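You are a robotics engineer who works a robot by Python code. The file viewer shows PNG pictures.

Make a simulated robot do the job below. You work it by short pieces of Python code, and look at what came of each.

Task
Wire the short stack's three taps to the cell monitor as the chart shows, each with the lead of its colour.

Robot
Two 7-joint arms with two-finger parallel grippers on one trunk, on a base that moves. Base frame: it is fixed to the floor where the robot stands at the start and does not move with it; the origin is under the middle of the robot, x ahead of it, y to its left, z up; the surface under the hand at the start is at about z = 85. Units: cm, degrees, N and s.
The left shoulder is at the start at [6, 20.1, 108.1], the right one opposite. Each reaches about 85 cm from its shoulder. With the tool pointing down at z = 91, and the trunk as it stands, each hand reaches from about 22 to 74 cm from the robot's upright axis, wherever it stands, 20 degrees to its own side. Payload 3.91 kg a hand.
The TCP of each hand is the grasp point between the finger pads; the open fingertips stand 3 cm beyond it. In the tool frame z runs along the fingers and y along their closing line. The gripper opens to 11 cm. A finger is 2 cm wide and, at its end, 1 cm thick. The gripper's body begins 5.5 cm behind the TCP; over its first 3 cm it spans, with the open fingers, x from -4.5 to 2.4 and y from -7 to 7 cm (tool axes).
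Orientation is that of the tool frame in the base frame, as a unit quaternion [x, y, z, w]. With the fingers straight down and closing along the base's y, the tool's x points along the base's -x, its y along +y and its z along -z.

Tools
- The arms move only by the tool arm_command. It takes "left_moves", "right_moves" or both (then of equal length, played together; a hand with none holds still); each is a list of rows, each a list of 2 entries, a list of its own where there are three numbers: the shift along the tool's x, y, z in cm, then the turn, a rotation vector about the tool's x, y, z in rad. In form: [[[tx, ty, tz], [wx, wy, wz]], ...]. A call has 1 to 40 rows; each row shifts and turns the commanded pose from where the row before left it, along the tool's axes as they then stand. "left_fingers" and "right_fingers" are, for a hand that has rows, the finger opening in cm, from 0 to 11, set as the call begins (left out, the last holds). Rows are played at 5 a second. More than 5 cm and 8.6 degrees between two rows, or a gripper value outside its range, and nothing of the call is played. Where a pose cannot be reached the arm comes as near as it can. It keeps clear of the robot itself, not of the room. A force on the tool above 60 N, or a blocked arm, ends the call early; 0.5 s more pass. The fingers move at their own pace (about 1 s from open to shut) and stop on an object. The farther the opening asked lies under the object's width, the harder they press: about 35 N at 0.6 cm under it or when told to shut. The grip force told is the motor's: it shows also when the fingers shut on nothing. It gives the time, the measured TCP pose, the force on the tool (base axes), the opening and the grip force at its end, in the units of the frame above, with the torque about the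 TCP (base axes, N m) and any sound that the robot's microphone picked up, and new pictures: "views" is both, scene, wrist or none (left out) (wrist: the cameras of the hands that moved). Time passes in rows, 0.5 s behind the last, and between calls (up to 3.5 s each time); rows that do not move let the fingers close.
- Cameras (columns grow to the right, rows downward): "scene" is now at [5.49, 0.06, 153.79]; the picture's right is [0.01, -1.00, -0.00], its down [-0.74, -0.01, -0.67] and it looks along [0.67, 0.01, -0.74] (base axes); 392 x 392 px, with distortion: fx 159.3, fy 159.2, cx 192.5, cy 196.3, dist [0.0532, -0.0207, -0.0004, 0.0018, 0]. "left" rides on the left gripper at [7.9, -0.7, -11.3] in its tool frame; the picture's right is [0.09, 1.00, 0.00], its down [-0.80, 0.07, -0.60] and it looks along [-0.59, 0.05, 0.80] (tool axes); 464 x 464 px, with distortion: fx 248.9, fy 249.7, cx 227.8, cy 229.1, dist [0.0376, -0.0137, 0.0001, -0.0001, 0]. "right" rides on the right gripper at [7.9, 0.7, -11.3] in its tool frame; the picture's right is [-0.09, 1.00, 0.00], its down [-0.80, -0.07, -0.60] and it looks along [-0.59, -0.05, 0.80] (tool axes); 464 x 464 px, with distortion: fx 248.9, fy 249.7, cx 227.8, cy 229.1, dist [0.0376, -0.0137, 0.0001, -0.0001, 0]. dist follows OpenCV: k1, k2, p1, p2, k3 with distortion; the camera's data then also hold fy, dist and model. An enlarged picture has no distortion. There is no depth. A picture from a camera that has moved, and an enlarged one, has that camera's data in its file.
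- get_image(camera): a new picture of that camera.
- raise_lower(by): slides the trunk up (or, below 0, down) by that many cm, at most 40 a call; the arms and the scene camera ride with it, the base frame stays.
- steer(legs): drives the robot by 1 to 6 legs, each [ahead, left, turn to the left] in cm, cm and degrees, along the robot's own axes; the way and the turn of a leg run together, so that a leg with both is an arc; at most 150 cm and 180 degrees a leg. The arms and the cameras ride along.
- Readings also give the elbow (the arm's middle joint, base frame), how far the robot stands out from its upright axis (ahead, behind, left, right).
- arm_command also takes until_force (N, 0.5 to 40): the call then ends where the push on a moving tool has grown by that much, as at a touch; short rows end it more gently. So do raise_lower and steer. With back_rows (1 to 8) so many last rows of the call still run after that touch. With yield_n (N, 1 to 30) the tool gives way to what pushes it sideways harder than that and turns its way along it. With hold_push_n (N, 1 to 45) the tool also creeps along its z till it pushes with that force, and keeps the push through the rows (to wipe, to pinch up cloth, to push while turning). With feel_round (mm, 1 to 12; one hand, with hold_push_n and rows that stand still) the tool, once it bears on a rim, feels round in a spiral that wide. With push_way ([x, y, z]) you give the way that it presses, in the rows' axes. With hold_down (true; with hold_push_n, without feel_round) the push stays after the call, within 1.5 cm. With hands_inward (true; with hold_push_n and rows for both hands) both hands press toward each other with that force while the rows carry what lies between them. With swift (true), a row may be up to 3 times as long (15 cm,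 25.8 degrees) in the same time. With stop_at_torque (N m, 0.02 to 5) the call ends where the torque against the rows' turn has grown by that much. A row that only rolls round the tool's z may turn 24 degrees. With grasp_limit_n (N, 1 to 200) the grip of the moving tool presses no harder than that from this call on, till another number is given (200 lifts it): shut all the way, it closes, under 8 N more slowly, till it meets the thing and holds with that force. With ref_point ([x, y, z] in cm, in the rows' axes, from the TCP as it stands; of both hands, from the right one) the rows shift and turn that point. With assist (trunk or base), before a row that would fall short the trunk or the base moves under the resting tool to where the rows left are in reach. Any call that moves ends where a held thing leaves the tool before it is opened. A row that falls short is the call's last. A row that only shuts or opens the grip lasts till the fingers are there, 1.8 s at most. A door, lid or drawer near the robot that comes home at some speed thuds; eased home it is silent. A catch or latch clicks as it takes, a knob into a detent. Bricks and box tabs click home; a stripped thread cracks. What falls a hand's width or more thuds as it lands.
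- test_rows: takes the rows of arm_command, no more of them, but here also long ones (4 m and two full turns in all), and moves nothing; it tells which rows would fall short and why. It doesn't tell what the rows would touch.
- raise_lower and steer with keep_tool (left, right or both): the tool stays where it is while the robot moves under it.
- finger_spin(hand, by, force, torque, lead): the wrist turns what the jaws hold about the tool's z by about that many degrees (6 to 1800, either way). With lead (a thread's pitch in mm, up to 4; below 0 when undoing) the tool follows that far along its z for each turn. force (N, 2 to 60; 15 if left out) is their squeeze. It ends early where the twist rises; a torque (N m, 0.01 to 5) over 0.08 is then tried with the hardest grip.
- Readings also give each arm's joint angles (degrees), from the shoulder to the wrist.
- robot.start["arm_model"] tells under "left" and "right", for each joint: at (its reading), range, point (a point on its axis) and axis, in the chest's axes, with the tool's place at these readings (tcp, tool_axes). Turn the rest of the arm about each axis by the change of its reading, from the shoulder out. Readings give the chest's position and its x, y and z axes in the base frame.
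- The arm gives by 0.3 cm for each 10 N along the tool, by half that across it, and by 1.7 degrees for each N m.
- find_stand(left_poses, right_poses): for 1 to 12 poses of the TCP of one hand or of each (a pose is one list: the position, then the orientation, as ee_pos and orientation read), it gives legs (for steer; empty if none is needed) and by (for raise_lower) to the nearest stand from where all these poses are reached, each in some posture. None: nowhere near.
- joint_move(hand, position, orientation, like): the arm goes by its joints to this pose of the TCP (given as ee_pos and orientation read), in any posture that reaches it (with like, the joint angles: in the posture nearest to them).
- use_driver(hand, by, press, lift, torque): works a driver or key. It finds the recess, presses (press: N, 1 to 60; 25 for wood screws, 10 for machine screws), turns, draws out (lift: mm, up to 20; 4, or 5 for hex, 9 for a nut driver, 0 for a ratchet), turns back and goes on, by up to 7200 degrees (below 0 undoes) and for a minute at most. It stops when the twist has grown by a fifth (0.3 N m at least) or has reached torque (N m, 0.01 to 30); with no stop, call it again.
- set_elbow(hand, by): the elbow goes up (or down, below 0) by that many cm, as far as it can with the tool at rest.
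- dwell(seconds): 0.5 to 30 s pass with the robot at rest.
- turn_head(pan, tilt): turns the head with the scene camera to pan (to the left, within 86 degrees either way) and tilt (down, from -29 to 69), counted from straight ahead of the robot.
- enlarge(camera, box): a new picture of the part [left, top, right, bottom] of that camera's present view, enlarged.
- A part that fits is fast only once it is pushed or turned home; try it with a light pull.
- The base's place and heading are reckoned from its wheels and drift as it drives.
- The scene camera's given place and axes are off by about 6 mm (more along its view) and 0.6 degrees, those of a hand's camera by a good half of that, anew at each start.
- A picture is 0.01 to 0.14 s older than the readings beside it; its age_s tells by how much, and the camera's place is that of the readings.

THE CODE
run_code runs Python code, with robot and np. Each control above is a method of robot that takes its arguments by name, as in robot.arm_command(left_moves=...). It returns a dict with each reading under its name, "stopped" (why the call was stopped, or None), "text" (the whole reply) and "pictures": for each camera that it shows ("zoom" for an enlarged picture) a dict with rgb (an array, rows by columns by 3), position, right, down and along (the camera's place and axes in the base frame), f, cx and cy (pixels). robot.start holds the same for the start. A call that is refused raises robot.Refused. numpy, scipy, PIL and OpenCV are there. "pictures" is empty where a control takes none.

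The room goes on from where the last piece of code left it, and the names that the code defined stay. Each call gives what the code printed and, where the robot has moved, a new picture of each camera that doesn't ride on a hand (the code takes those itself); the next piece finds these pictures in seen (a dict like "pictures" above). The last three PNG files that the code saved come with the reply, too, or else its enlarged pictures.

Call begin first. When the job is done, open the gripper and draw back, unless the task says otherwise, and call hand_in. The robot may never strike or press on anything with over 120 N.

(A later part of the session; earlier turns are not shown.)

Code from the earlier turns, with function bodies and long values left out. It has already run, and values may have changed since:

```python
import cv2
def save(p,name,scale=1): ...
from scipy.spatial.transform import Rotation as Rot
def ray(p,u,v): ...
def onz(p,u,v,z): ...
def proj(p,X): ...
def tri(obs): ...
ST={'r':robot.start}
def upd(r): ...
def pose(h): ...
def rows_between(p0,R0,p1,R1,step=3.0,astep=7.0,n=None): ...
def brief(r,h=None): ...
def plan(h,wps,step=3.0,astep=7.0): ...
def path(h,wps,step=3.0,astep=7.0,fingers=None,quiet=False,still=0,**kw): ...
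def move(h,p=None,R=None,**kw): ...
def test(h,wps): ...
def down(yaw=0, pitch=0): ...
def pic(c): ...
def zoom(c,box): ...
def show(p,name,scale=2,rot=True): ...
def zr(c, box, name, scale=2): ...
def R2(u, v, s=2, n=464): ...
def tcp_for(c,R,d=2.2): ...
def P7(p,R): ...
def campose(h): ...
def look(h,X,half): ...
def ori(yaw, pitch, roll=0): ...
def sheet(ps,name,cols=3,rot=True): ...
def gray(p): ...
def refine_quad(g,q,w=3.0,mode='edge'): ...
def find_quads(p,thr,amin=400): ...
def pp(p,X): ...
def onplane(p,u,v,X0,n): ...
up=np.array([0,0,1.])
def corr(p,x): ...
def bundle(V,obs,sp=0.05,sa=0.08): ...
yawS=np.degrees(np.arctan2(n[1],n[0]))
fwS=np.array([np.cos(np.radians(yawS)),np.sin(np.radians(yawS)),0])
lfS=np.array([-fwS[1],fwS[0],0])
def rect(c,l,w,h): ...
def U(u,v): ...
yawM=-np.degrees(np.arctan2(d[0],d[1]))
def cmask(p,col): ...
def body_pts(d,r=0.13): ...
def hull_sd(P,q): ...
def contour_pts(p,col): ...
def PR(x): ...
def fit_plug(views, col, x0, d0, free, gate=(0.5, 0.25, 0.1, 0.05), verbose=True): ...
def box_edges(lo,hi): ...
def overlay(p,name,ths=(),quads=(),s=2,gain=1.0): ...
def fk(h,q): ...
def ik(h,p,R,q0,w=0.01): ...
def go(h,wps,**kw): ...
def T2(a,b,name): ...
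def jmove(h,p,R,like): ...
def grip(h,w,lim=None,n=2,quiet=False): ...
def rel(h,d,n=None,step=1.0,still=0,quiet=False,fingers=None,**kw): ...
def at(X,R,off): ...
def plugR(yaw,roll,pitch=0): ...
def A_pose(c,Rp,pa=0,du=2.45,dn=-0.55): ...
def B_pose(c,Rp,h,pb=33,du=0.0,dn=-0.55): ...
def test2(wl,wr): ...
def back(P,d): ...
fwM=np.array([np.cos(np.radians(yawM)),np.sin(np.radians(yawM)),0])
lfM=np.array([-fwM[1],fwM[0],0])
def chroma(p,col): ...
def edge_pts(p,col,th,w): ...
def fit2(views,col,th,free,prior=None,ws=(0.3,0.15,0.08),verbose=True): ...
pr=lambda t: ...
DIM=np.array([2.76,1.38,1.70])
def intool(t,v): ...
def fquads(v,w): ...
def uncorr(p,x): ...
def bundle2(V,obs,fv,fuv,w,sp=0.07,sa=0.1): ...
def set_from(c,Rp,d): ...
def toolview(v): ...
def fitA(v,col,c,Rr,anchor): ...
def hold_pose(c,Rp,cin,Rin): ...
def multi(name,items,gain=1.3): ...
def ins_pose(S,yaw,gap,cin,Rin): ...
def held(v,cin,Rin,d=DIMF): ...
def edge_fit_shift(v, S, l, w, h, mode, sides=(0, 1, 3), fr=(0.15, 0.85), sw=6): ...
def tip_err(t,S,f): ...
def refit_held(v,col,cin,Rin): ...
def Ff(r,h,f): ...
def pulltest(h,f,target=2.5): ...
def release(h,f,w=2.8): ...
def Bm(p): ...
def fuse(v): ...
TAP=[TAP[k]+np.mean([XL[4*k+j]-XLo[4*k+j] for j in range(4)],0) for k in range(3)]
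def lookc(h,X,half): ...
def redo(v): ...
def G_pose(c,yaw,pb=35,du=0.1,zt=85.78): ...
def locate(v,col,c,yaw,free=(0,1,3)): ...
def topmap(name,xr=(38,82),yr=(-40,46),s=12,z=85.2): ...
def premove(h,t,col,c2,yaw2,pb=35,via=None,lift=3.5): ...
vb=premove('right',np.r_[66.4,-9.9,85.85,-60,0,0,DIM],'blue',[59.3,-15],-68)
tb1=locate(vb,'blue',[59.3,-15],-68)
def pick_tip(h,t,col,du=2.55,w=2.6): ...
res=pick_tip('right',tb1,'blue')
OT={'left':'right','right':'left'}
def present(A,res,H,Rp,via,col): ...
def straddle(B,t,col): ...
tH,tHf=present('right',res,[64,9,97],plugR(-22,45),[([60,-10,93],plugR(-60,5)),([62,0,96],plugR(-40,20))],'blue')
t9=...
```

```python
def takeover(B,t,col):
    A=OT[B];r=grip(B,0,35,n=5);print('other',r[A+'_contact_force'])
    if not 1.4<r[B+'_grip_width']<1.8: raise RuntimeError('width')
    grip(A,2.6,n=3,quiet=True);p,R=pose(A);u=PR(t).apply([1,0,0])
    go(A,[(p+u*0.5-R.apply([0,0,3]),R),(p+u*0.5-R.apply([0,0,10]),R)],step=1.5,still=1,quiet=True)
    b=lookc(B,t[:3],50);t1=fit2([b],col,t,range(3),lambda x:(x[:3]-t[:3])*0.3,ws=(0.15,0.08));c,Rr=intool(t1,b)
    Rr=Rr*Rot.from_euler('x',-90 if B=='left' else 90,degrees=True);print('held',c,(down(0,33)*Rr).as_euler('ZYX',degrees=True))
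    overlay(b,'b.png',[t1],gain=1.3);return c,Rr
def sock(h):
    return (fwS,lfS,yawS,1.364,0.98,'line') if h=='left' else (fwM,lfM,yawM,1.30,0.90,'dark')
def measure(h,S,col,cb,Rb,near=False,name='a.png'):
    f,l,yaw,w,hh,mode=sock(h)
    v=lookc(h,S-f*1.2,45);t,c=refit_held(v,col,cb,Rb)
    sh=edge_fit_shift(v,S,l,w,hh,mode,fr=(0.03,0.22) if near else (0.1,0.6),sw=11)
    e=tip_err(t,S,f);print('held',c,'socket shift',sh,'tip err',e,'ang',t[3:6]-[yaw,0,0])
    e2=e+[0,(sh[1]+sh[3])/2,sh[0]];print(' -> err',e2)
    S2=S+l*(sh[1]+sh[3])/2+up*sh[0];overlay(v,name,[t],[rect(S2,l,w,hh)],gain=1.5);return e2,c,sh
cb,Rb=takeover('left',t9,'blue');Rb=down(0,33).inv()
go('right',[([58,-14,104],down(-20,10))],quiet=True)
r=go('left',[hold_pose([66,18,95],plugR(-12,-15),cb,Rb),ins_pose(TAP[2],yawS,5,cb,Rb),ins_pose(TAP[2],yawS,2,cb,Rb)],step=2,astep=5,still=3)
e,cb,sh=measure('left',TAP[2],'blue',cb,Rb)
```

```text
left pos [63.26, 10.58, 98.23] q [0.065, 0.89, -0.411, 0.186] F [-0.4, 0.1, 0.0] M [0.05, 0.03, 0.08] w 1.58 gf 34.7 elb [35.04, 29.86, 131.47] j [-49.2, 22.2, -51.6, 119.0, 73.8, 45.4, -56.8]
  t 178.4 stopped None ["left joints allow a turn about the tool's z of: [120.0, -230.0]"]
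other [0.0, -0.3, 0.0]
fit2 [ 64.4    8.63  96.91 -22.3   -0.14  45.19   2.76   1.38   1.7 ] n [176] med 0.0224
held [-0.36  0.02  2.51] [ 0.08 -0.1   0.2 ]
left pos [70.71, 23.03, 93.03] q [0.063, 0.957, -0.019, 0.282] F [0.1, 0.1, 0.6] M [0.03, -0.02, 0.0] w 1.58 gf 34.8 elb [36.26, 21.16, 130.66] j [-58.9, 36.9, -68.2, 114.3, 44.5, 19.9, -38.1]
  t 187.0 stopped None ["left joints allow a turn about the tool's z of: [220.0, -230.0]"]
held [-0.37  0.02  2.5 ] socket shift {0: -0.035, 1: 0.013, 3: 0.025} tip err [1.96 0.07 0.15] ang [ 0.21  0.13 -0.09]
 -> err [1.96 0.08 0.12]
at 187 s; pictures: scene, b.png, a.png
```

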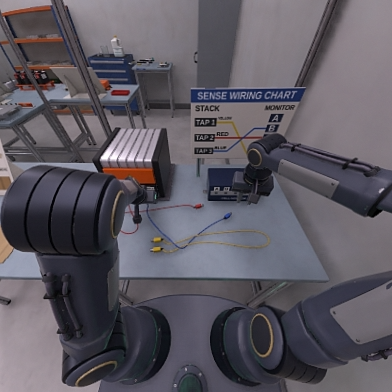

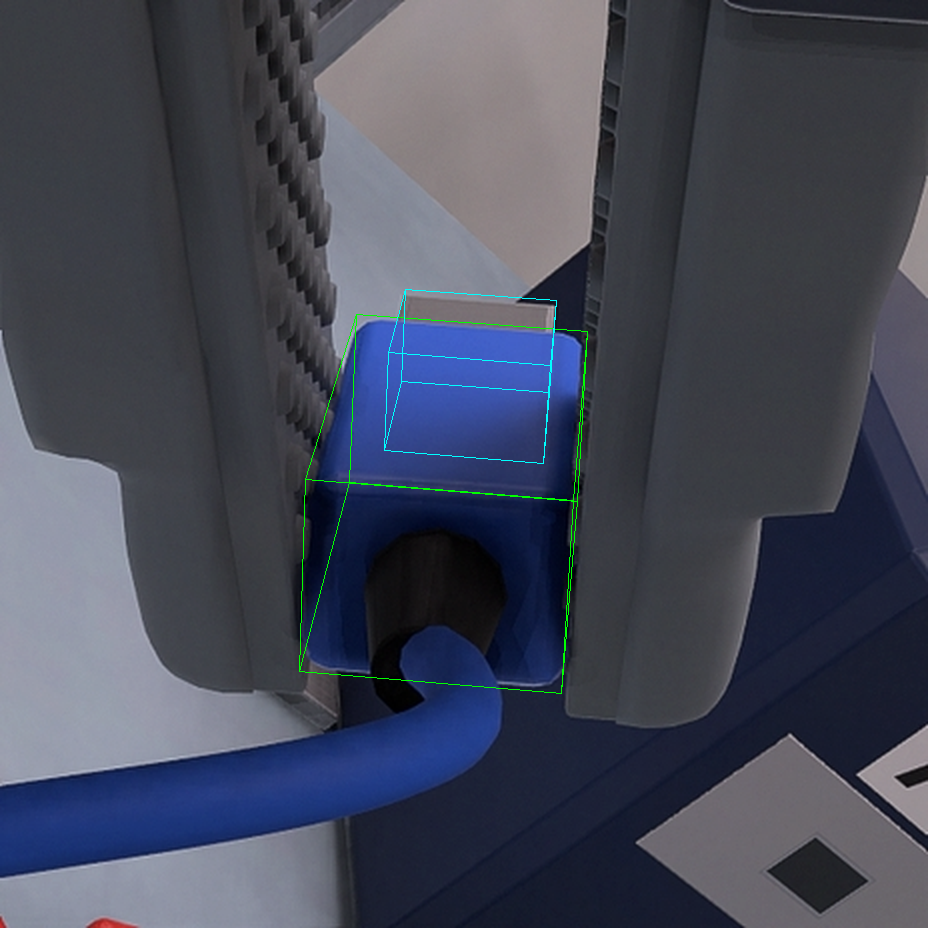

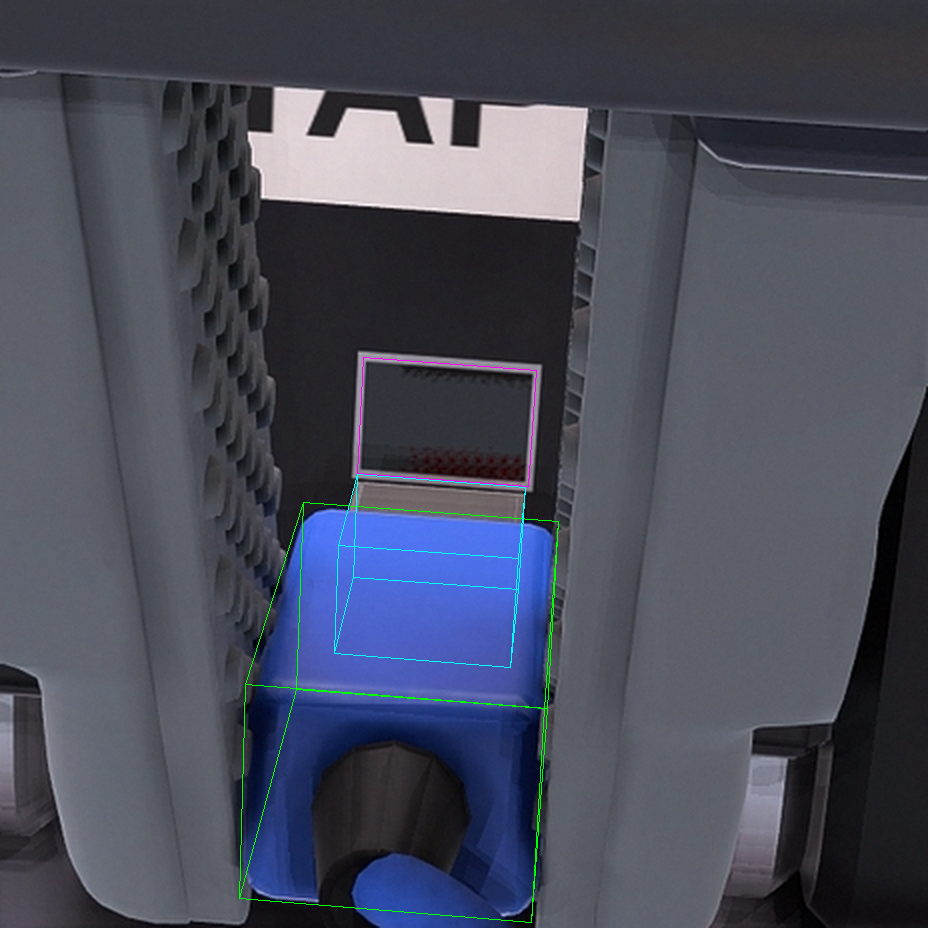

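```python
def heard(r): return [t for t in r['text'].split('\n') if 'heard' in t]
def insert(h,S,col,cb,Rb):
    f,l,yaw,w,hh,mode=sock(h)
    e,cb,sh=measure(h,S,col,cb,Rb)
    if abs(sh[1]-sh[3])>0.08 or np.abs(e[1:]).max()>0.5: print('odd');return False
    r=rel(h,f*(e[0]-0.6)+l*e[1]+up*e[2],step=0.4,still=3,until_force=4,quiet=True)
    if r['stopped']: brief(r,h);return False
    e,cb,sh=measure(h,S,col,cb,Rb,near=True)
    if abs(sh[1]-sh[3])>0.08 or np.abs(e[1:]).max()>0.25: print('odd');return False
    if np.abs(e[1:]).max()>0.04: rel(h,l*e[1]+up*e[2],still=2,quiet=True)
    r=rel(h,f*(e[0]+1.5),step=0.15,until_force=8,still=2)
    v=lookc(h,S-f*1.2,45);d=tip_err(held(v,cb,Rb),S,f);print('depth',d)
    if d[0]>-0.6: overlay(v,'b.png',gain=1.5);return False
    r=rel(h,f*min(0.95,1.9+d[0]),step=0.08,until_force=20,still=2)
    v=lookc(h,S-f*1.2,45);print('depth',tip_err(held(v,cb,Rb),S,f));overlay(v,'b.png',gain=1.5)
    return True
cb=np.array([-0.27,0.02,2.34])
ok=insert('left',TAP[2],'blue',cb,Rb)
```

```text
held [-0.26 -0.    2.35] socket shift {0: -0.035, 1: 0.013, 3: 0.025} tip err [2.14 0.09 0.08] ang [ 0.21  0.13 -0.09]
 -> err [2.14 0.1  0.04]
held [-0.26 -0.    2.35] socket shift {0: -0.033, 1: -0.032, 3: -0.027} tip err [0.59 0.04 0.05] ang [ 0.19  0.17 -0.08]
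 -> err [0.59 0.01 0.01]
left pos [73.63, 22.73, 93.06] q [0.065, 0.957, -0.02, 0.282] F [-1.8, 0.3, -0.4] M [0.0, 0.04, 0.0] w 1.58 gf 34.3 elb [37.94, 20.29, 129.31] j [-54.0, 39.9, -65.4, 108.4, 44.6, 22.5, -37.2]
  t 191.5 stopped stopped in row 12 (left hand): the force on the tool changed by as much as was asked; the commanded pose now lies on the row's line, as far along as the tool got ["left joints allow a turn about the tool's z of: [220.0, -230.0]", "stopped in row 12 (left hand): the force on the tool changed by as much as was asked; the commanded pose now lies on the row's line, as far along as the tool got"]
depth [-0.79 -0.   -0.03]
left pos [74.17, 22.61, 93.07] q [0.064, 0.959, -0.02, 0.276] F [-13.1, 2.2, -0.2] M [0.02, 0.16, 0.01] w 1.58 gf 35.4 elb [38.62, 19.72, 128.83] j [-53.1, 41.0, -65.3, 106.6, 44.3, 24.1, -36.3]
  t 194.4 stopped None ["left joints allow a turn about the tool's z of: [220.0, -230.0]", 'heard: snap']
depth [-1.31  0.04  0.04]
at 194 s; pictures: scene, a.png, b.png
```

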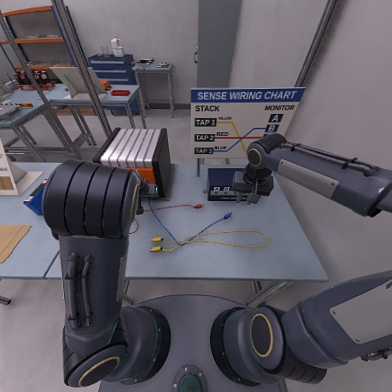

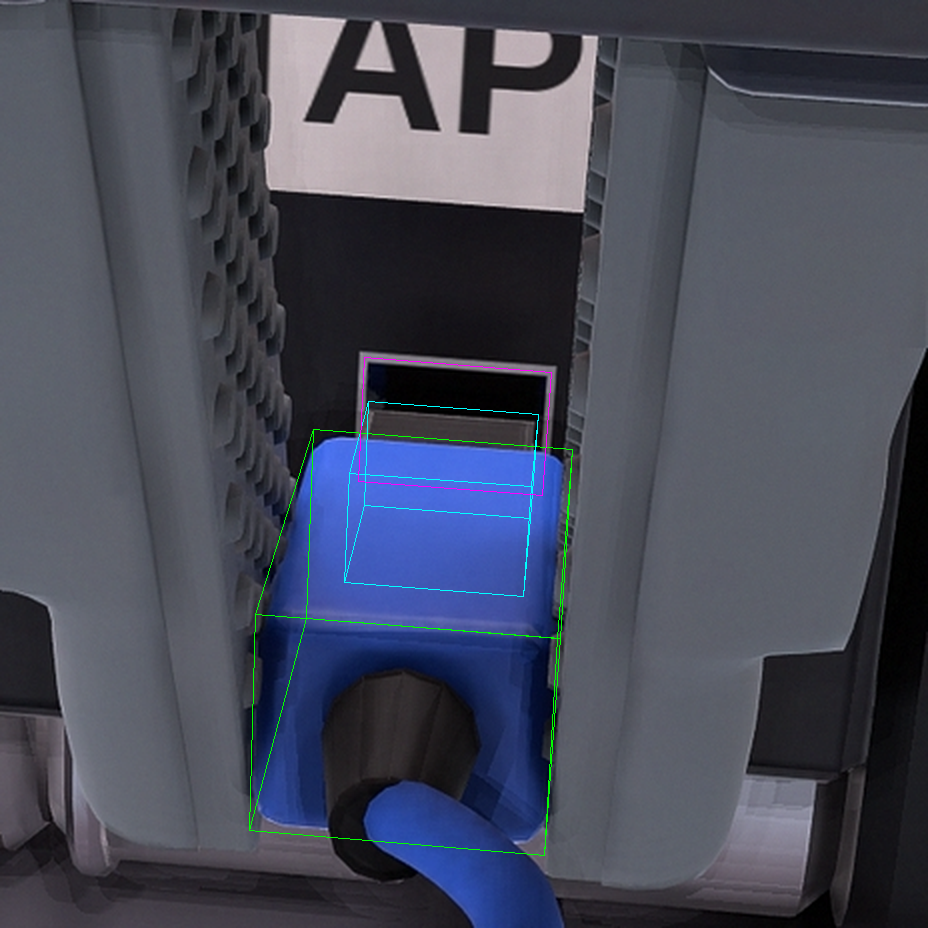

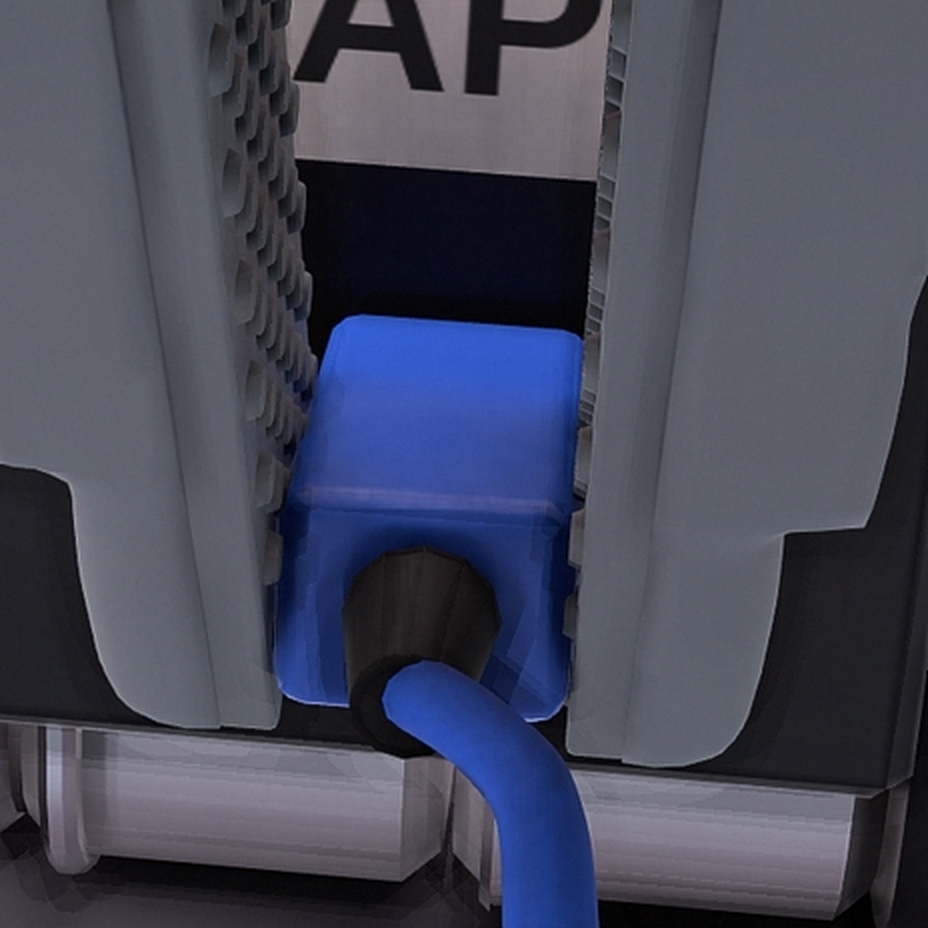

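```python
ok=pulltest('left',fwS);print(ok)
if ok:
    release('left',fwS)
    show(pic('left'),'a.png')
    go('left',[([66,34,104],down(-8,20))])
    topmap('b.png')
```

```text
0.2 [-8.47, 1.0, 0.06] [74.16, 22.61, 93.06] []
0.4 [-5.62, 0.47, 0.15] [74.16, 22.61, 93.06] []
0.56 [-0.47, -1.94, 0.04] [74.15, 22.62, 93.05] []
0.61 [2.45, -2.71, -0.23] [74.15, 22.63, 93.04] []
True
left pos [67.26, 23.7, 100.71] q [0.063, 0.957, -0.02, 0.284] F [-0.9, -0.5, -0.5] M [-0.04, -0.02, -0.04] w 2.8 gf 0.0 elb [28.33, 20.8, 131.59] j [-81.0, 34.9, -91.6, 114.3, 33.9, 33.1, -28.5]
  t 203.4 stopped None ["left joints allow a turn about the tool's z of: [200.0, -230.0]"]
left pos [65.94, 33.94, 103.8] q [0.07, 0.982, -0.014, 0.173] F [0.0, 0.3, -0.3] M [0.01, 0.0, 0.02] w 2.8 gf 0.1 elb [30.71, 24.78, 132.08] j [-71.8, 28.8, -99.0, 102.3, 22.7, 56.3, -34.0]
  t 204.6 stopped None ["left joints allow a turn about the tool's z of: [170.0, -240.0]"]
at 205 s; pictures: scene, a.png, b.png
```

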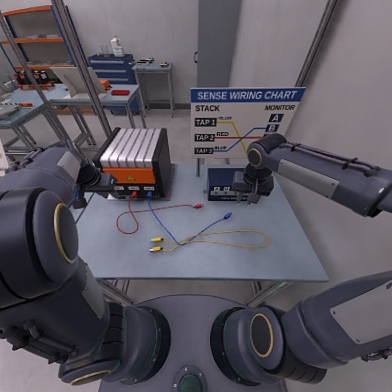

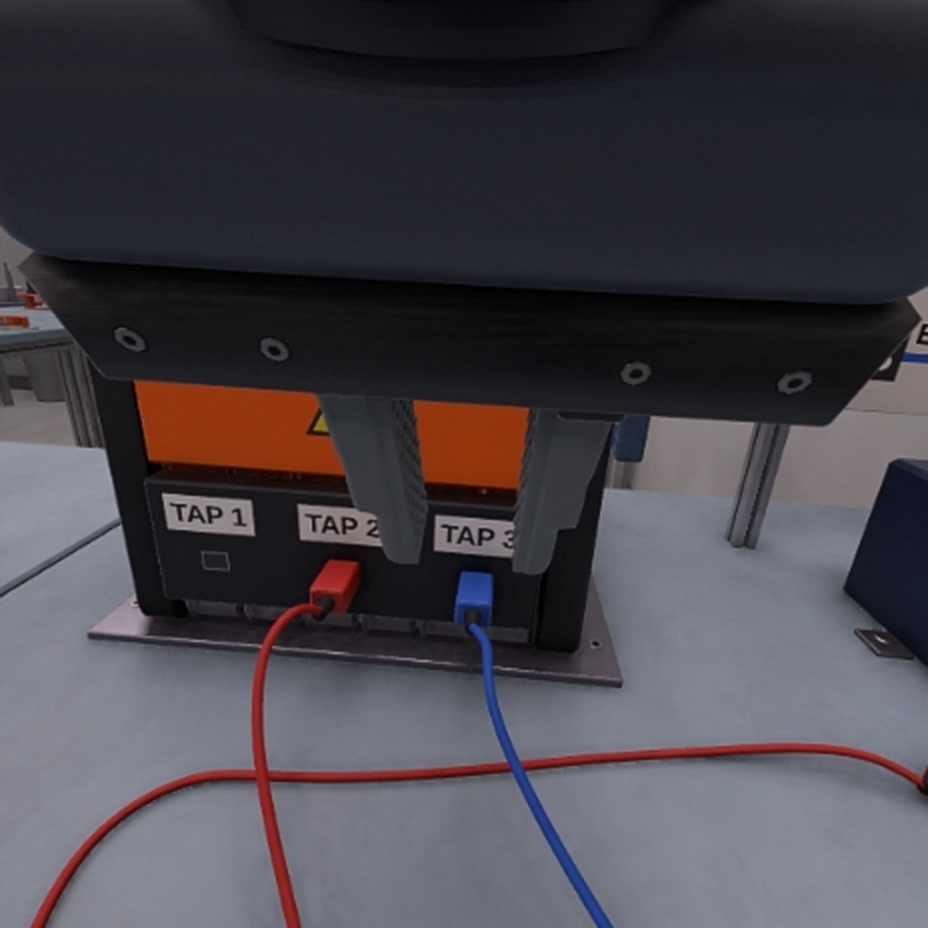

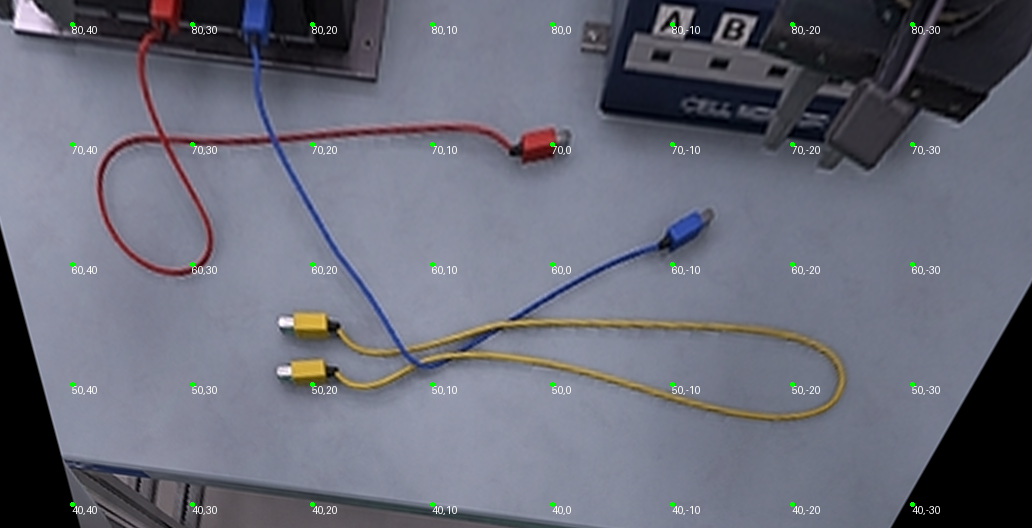

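```python
pT,RT=np.array([66,44,104.]),down(-10,20)
q,e=ik('left',pT,RT,[15,15,0,100,-10,55,0]);print(q,e)
q0=np.array(ST['r']['left_joint angles'])
print(np.array([fk('left',q0+(q-q0)*s)[0] for s in np.linspace(0,1,7)]))
jmove('left',pT,RT,q)
ty1=np.r_[54.6,19.9,85.85,89,0,0,DIM]
r=go('right',[([58,0,101],down(10,5)),([56,16,98],down(70,0)),([54.6,22.3,95],down(89,0))],fingers=2.6)
res=pick_tip('right',ty1,'yellow')
```

```text
[ 17.27   1.62  -1.64  96.08 -12.41  57.4  -20.41] 0.00844573714117239
[[ 65.93  34.06 103.92]
 [ 66.12  35.12  99.97]
 [ 66.12  36.27  97.75]
 [ 66.16  37.69  97.25]
 [ 66.25  39.53  98.29]
 [ 66.25  41.72 100.65]
 [ 66.    44.   104.  ]]
left pos [65.92, 44.13, 103.99] q [0.086, 0.981, -0.016, 0.172] F [-0.2, -0.4, 0.0] M [0.05, 0.02, -0.02] w 2.8 gf 0.1 elb [29.16, 41.01, 130.82] j [3.4, 1.4, -15.9, 96.3, -11.9, 57.4, -20.9]
  t 208.4 stopped None []
right pos [54.46, 22.27, 95.15] q [-0.699, 0.715, 0.0, -0.002] F [-0.1, -0.3, -0.8] M [0.01, 0.0, 0.06] w 2.6 gf 0.0 elb [47.33, -7.66, 120.2] j [-26.5, 58.2, 48.6, 81.3, -48.4, 81.7, -11.7]
  t 212.9 stopped None ["right joints allow a turn about the tool's z of: [250.0, -170.0]"]
fit2 [53.91 19.5  85.85 88.58  0.    0.    2.76  1.38  1.7 ] n [56] med 0.0107
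right pos [53.9, 21.79, 89.51] q [-0.7, 0.714, 0.0, 0.001] F [0.1, 1.0, 1.0] M [0.02, -0.01, 0.0] w 2.6 gf 0.1 elb [48.6, -7.58, 118.81] j [-24.9, 61.3, 46.2, 87.4, -52.4, 74.1, -8.4]
  t 215.6 stopped stopped in row 5 (right hand): the force on the tool changed by as much as was asked; the commanded pose now lies on the row's line, as far along as the tool got ["right joints allow a turn about the tool's z of: [250.0, -170.0]", "stopped in row 5 (right hand): the force on the tool changed by as much as was asked; the commanded pose now lies on the row's line, as far along as the tool got"]
at 216 s; pictures: scene, a.png
```

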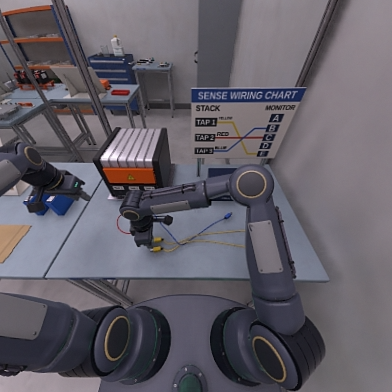

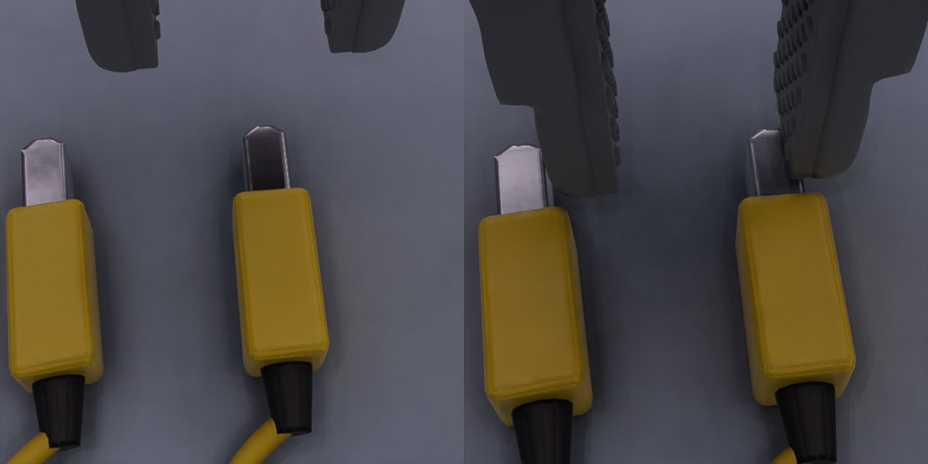

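```python
rel('right',[0,0,3],still=2,quiet=True)
def coarse(v,col,c,yaw,rad=1.6,ry=16):
    m=(cmask(v,col)>1).astype(np.float32)*2-1;ms=cv2.resize(m,(116,116),interpolation=cv2.INTER_AREA);best=(-1e9,None);bp=body_pts(DIM)[::5]
    for dy_ in np.arange(-ry,ry+1,8):
        W=plugR(yaw+dy_,0).apply(bp)
        for dx in np.arange(-rad,rad+.01,0.2):
            for dy in np.arange(-rad,rad+.01,0.2):
                P=(pp(v,W+[c[0]+dx,c[1]+dy,85.85])+0.5)/4-0.5;k=np.zeros((116,116),np.uint8)
                cv2.fillConvexPoly(k,cv2.convexHull(np.round(P).astype(np.int32)),1);s=(ms*k).sum()
                if s>best[0]: best=(s,(c[0]+dx,c[1]+dy,yaw+dy_))
    return best[1]
def locate(v,col,c,yaw,free=(0,1,3),rad=1.6,ry=16):
    x,y,a=coarse(v,col,c,yaw,rad,ry)
    t=fit_plug([v],col,[x,y,85.85,a,0,0],DIM,list(free),gate=(0.25,0.1,0.05),verbose=False);t=fit2([v],col,t,list(free),ws=(0.2,0.12,0.08))
    if len(edge_pts(v,col,t,0.08))<85: overlay(v,'a.png',[t]);raise RuntimeError('poor fit')
    return t
v0=lookc('right',[55,20,86],60);ty1=locate(v0,'yellow',[55,19.5],89);overlay(v0,'b.png',[ty1])
res=pick_tip('right',ty1,'yellow')
```

```text
fit2 [55.08 19.25 85.85 88.04  0.    0.    2.76  1.38  1.7 ] n [158] med 0.0147
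fit2 [55.02 19.25 85.85 88.79  0.    0.    2.76  1.38  1.7 ] n [154] med 0.0069
fit2 [55.08 19.14 85.85 88.7   0.    0.    2.76  1.38  1.7 ] n [196] med 0.0037
fit2 [55.07 19.11 85.91 88.59  0.    0.    2.76  1.38  1.7 ] n [196] med 0.0014
in tool [2.82 0.12 2.46] [-0.25 -0.16  0.29]
right pos [55.16, 21.8, 88.29] q [-0.699, 0.715, -0.003, -0.002] F [-0.1, 0.8, 0.4] M [-0.01, -0.04, 0.01] w 0.7 gf 30.5 elb [48.95, -7.49, 117.66] j [-24.3, 62.7, 45.4, 86.0, -53.2, 74.1, -9.8]
  t 223.1 stopped None ["right joints allow a turn about the tool's z of: [260.0, -170.0]"]
fit2 [54.98 19.16 89.07 88.76  0.36 -0.    2.76  1.38  1.7 ] n [193] med 0.002
held [2.57 0.02 2.45]
at 224 s; pictures: scene, b.png, a.png
```

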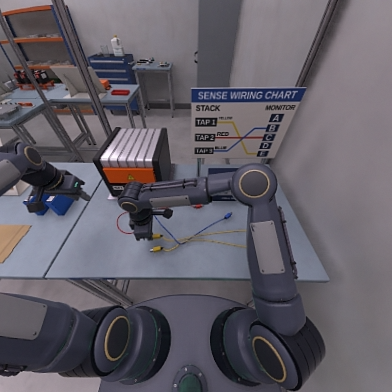

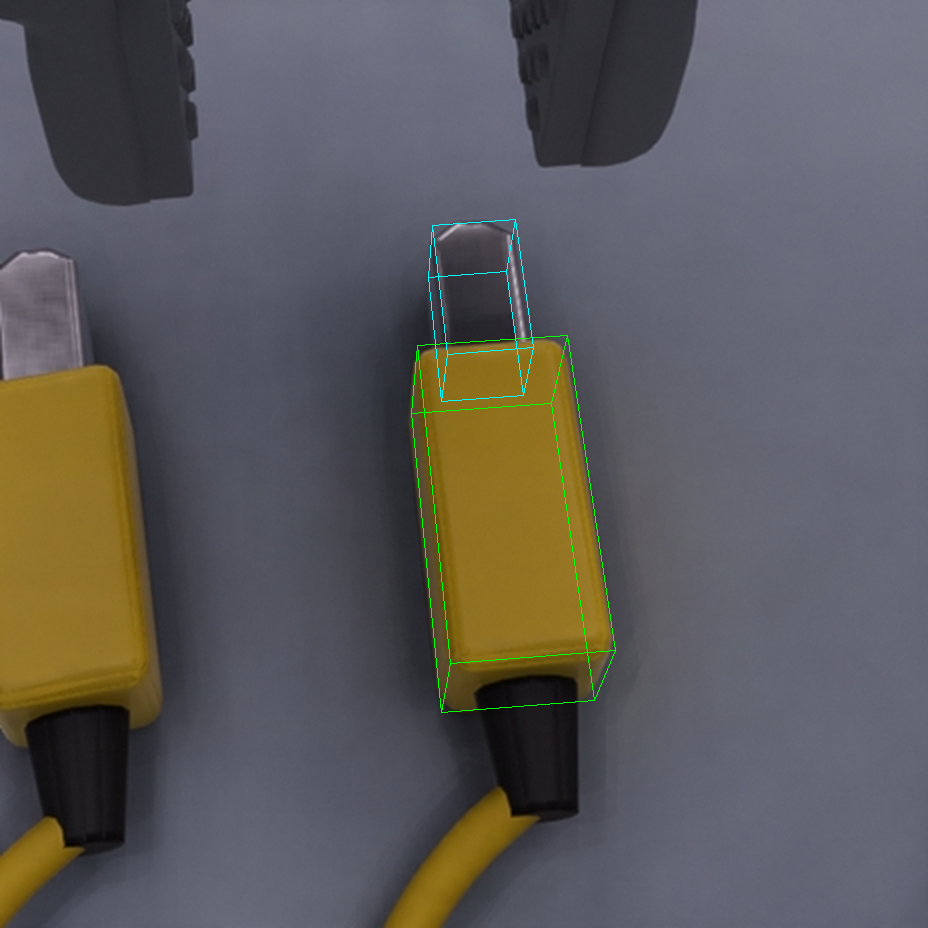

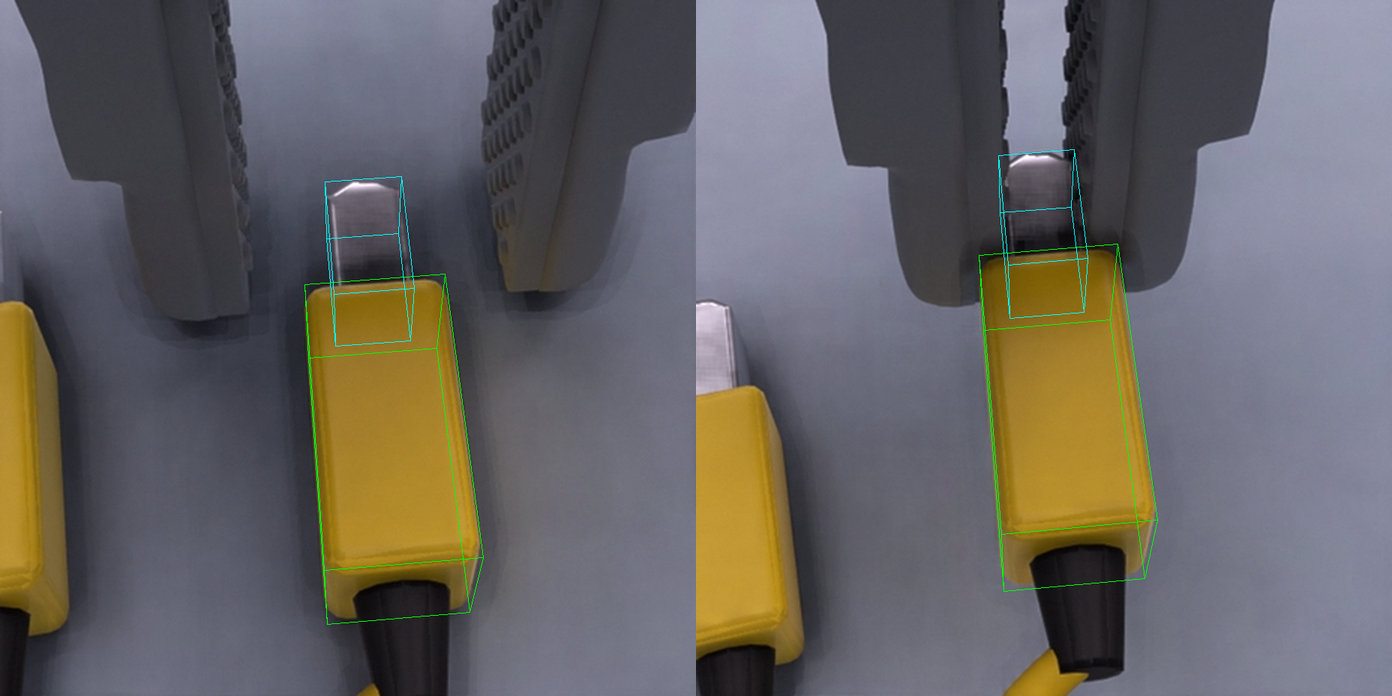

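```python
ca,Ra=res;H=np.array([65,23,97.]);Rp=plugR(-15,45)
r=go('right',[hold_pose([57,23,93],plugR(65,0),ca,Ra),hold_pose([61,24,96],plugR(20,20),ca,Ra),hold_pose(H,Rp,ca,Ra)],step=2,astep=5)
tH,tHf=present('right',res,H,Rp,[],'yellow')
if np.abs(tH[3:6]-tHf[3:6]).max()<3: t9,c9,r=straddle('left',tH,'yellow')
```

```text
right pos [67.04, 20.53, 98.68] q [0.117, 0.915, 0.382, 0.051] F [-1.0, 0.1, -0.9] M [0.03, -0.04, 0.01] w 0.7 gf 30.4 elb [45.79, -18.75, 120.44] j [-6.3, 49.6, 43.0, 86.5, -23.4, 35.4, 55.3]
  t 229.5 stopped None ["right joints allow a turn about the tool's z of: [170.0, -250.0]"]
right pos [67.04, 20.84, 98.69] q [0.122, 0.915, 0.38, 0.051] F [0.0, -0.8, -0.1] M [0.01, 0.0, -0.01] w 0.7 gf 31.2 elb [45.89, -18.63, 120.48] j [-6.8, 49.5, 42.6, 86.5, -23.5, 35.1, 55.9]
  t 232.8 stopped None ["right joints allow a turn about the tool's z of: [170.0, -250.0]"]
left pos [62.02, 27.84, 100.89] q [0.008, 0.891, -0.4, 0.213] F [0.3, 0.6, 0.1] M [-0.03, 0.01, -0.01] w 3.39 gf 0.1 elb [28.56, 40.81, 130.87] j [2.5, 0.6, -20.1, 118.0, 45.6, 52.6, -47.4]
  t 234.1 stopped None ["left joints allow a turn about the tool's z of: [120.0, -220.0]"]
fit2 [ 65.04  23.13  96.93 -15.16  -0.08  45.15   2.76   1.38   1.7 ] n [190, 132] med 0.0103
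fit2 [ 65.04  23.13  96.93 -14.9   -0.23  45.12   2.76   1.38   1.7 ] n [190, 132] med 0.0078
nominal [ 65.06  23.13  96.94 -15.16  -0.08  45.15]
left pos [63.94, 24.85, 98.18] q [0.007, 0.893, -0.397, 0.211] F [-0.6, -0.3, 0.1] M [0.01, 0.01, -0.02] w 3.39 gf 0.1 elb [32.18, 40.4, 130.4] j [0.9, 7.0, -17.8, 118.7, 51.9, 46.0, -51.7]
  t 237.2 stopped None ["left joints allow a turn about the tool's z of: [120.0, -230.0]"]
fit2 [ 65.06  23.05  96.87 -15.16  -0.08  45.15   2.76   1.38   1.7 ] n [154] med 0.0041
in tool [-0.3  -0.02  2.41]
at 237 s; pictures: scene, a.png, b.png
```

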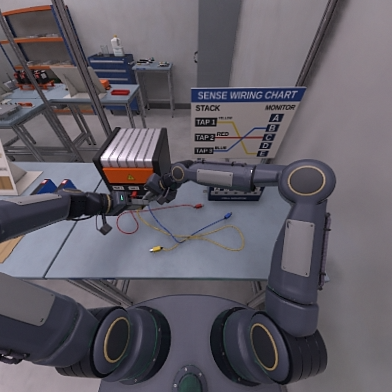

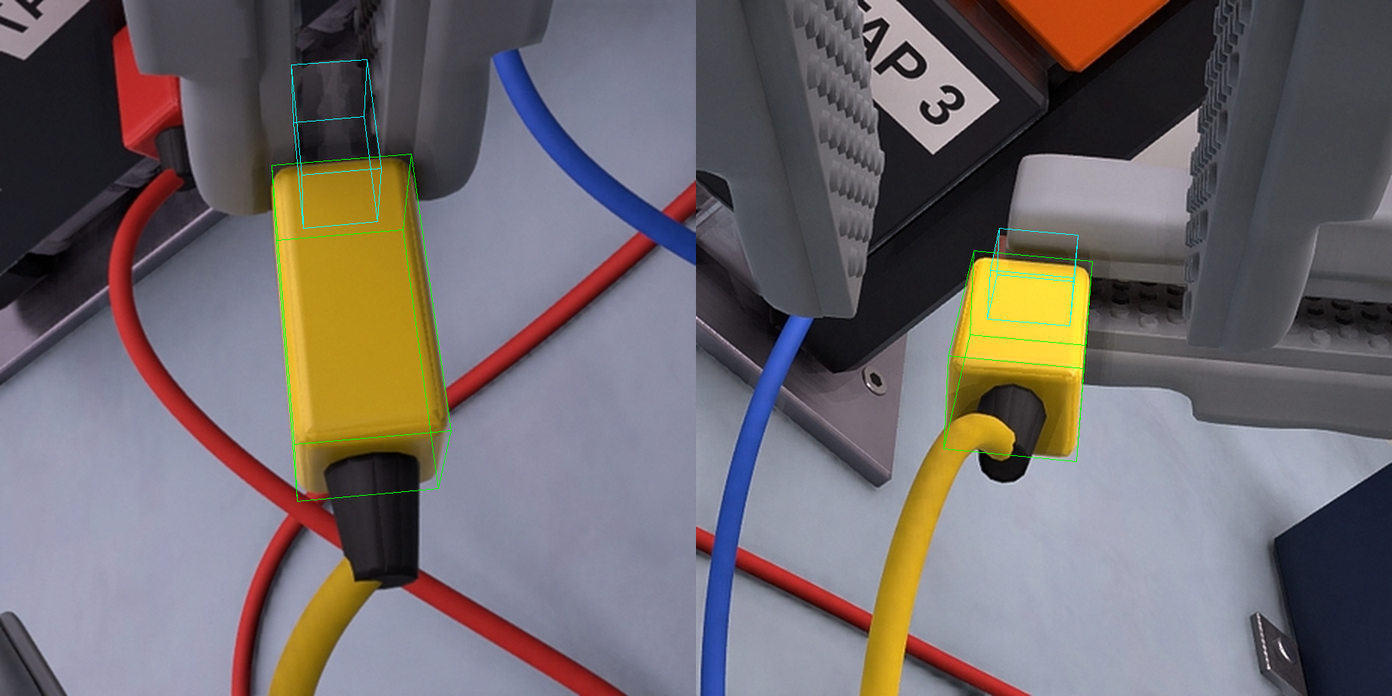

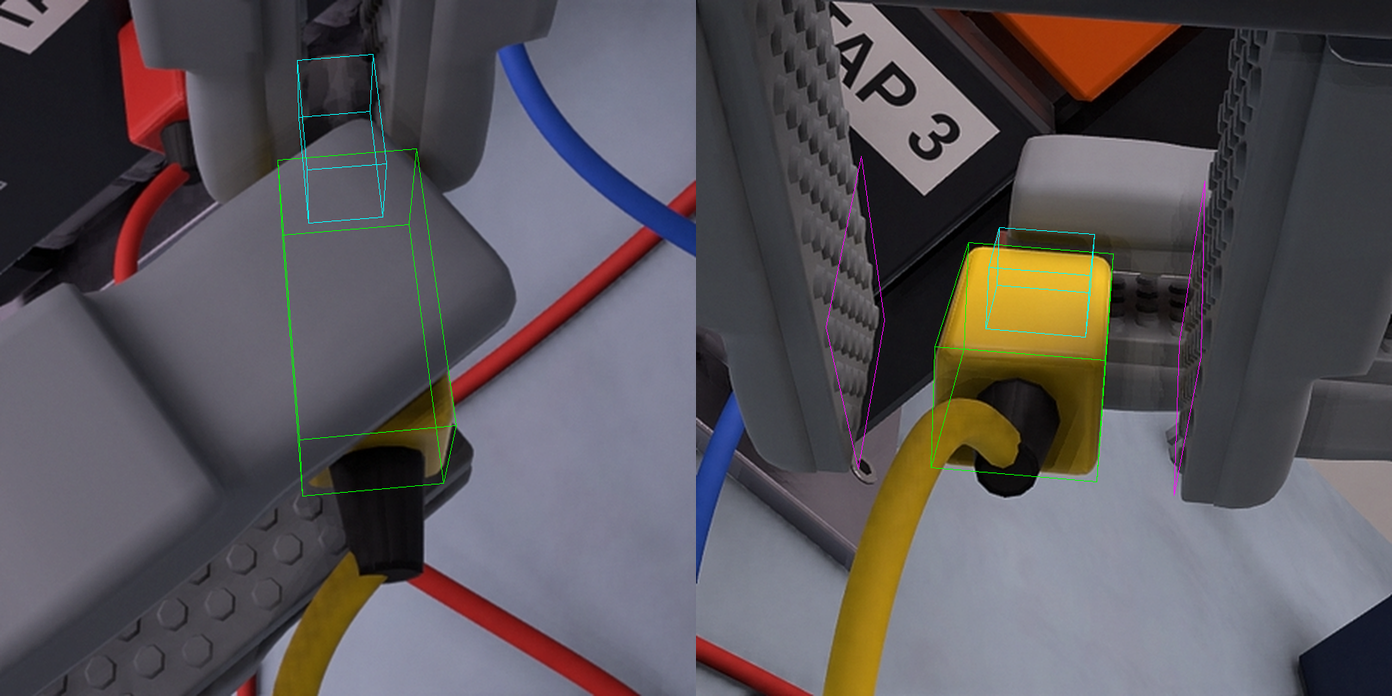

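```python
cb,Rb=takeover('left',t9,'yellow');Rb=down(0,33).inv();cb=np.array([-0.28,0,2.37])
go('right',[([62,0,105],ori(-15,8,15)),([58,-14,104],down(-20,10))],quiet=True)
P5=ins_pose(TAP[0],yawS,4.5,cb,Rb)
r=go('left',[hold_pose([68,32,97],plugR(-10,-20),cb,Rb),(P5[0]+[0,0,4],P5[1]),P5,ins_pose(TAP[0],yawS,2,cb,Rb)],step=2,astep=5,still=3)
e,cb,sh=measure('left',TAP[0],'yellow',cb,Rb)
show(pic('left'),'c.png')
```

```text
left pos [63.93, 24.82, 98.2] q [0.011, 0.893, -0.397, 0.212] F [0.5, -0.2, 0.5] M [0.01, -0.04, -0.03] w 1.6 gf 35.0 elb [32.05, 40.58, 130.46] j [1.0, 7.0, -17.7, 118.7, 52.0, 46.2, -52.2]
  t 238.8 stopped None ["left joints allow a turn about the tool's z of: [120.0, -230.0]"]
other [0.4, -1.4, 0.7]
fit2 [ 65.29  23.01  96.73 -15.16  -0.08  45.15   2.76   1.38   1.7 ] n [152] med 0.0286
held [-0.4   0.02  2.54] [ 0.12 -0.08 -0.09]
left pos [72.96, 36.9, 92.95] q [0.063, 0.956, -0.02, 0.284] F [0.2, -0.6, 0.1] M [0.03, 0.02, -0.01] w 1.6 gf 35.0 elb [37.08, 38.92, 129.94] j [-3.7, 16.0, -21.7, 108.9, -5.4, 18.8, -16.6]
  t 249.0 stopped None ["left joints allow a turn about the tool's z of: [200.0, -250.0]"]
held [-0.28  0.03  2.37] socket shift {0: -0.005, 1: -0.112, 3: -0.111} tip err [1.87 0.05 0.04] ang [ 0.28 -0.03 -0.15]
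 -> err [ 1.87 -0.06  0.03]
at 249 s; pictures: scene, b.png, a.png, c.png
```

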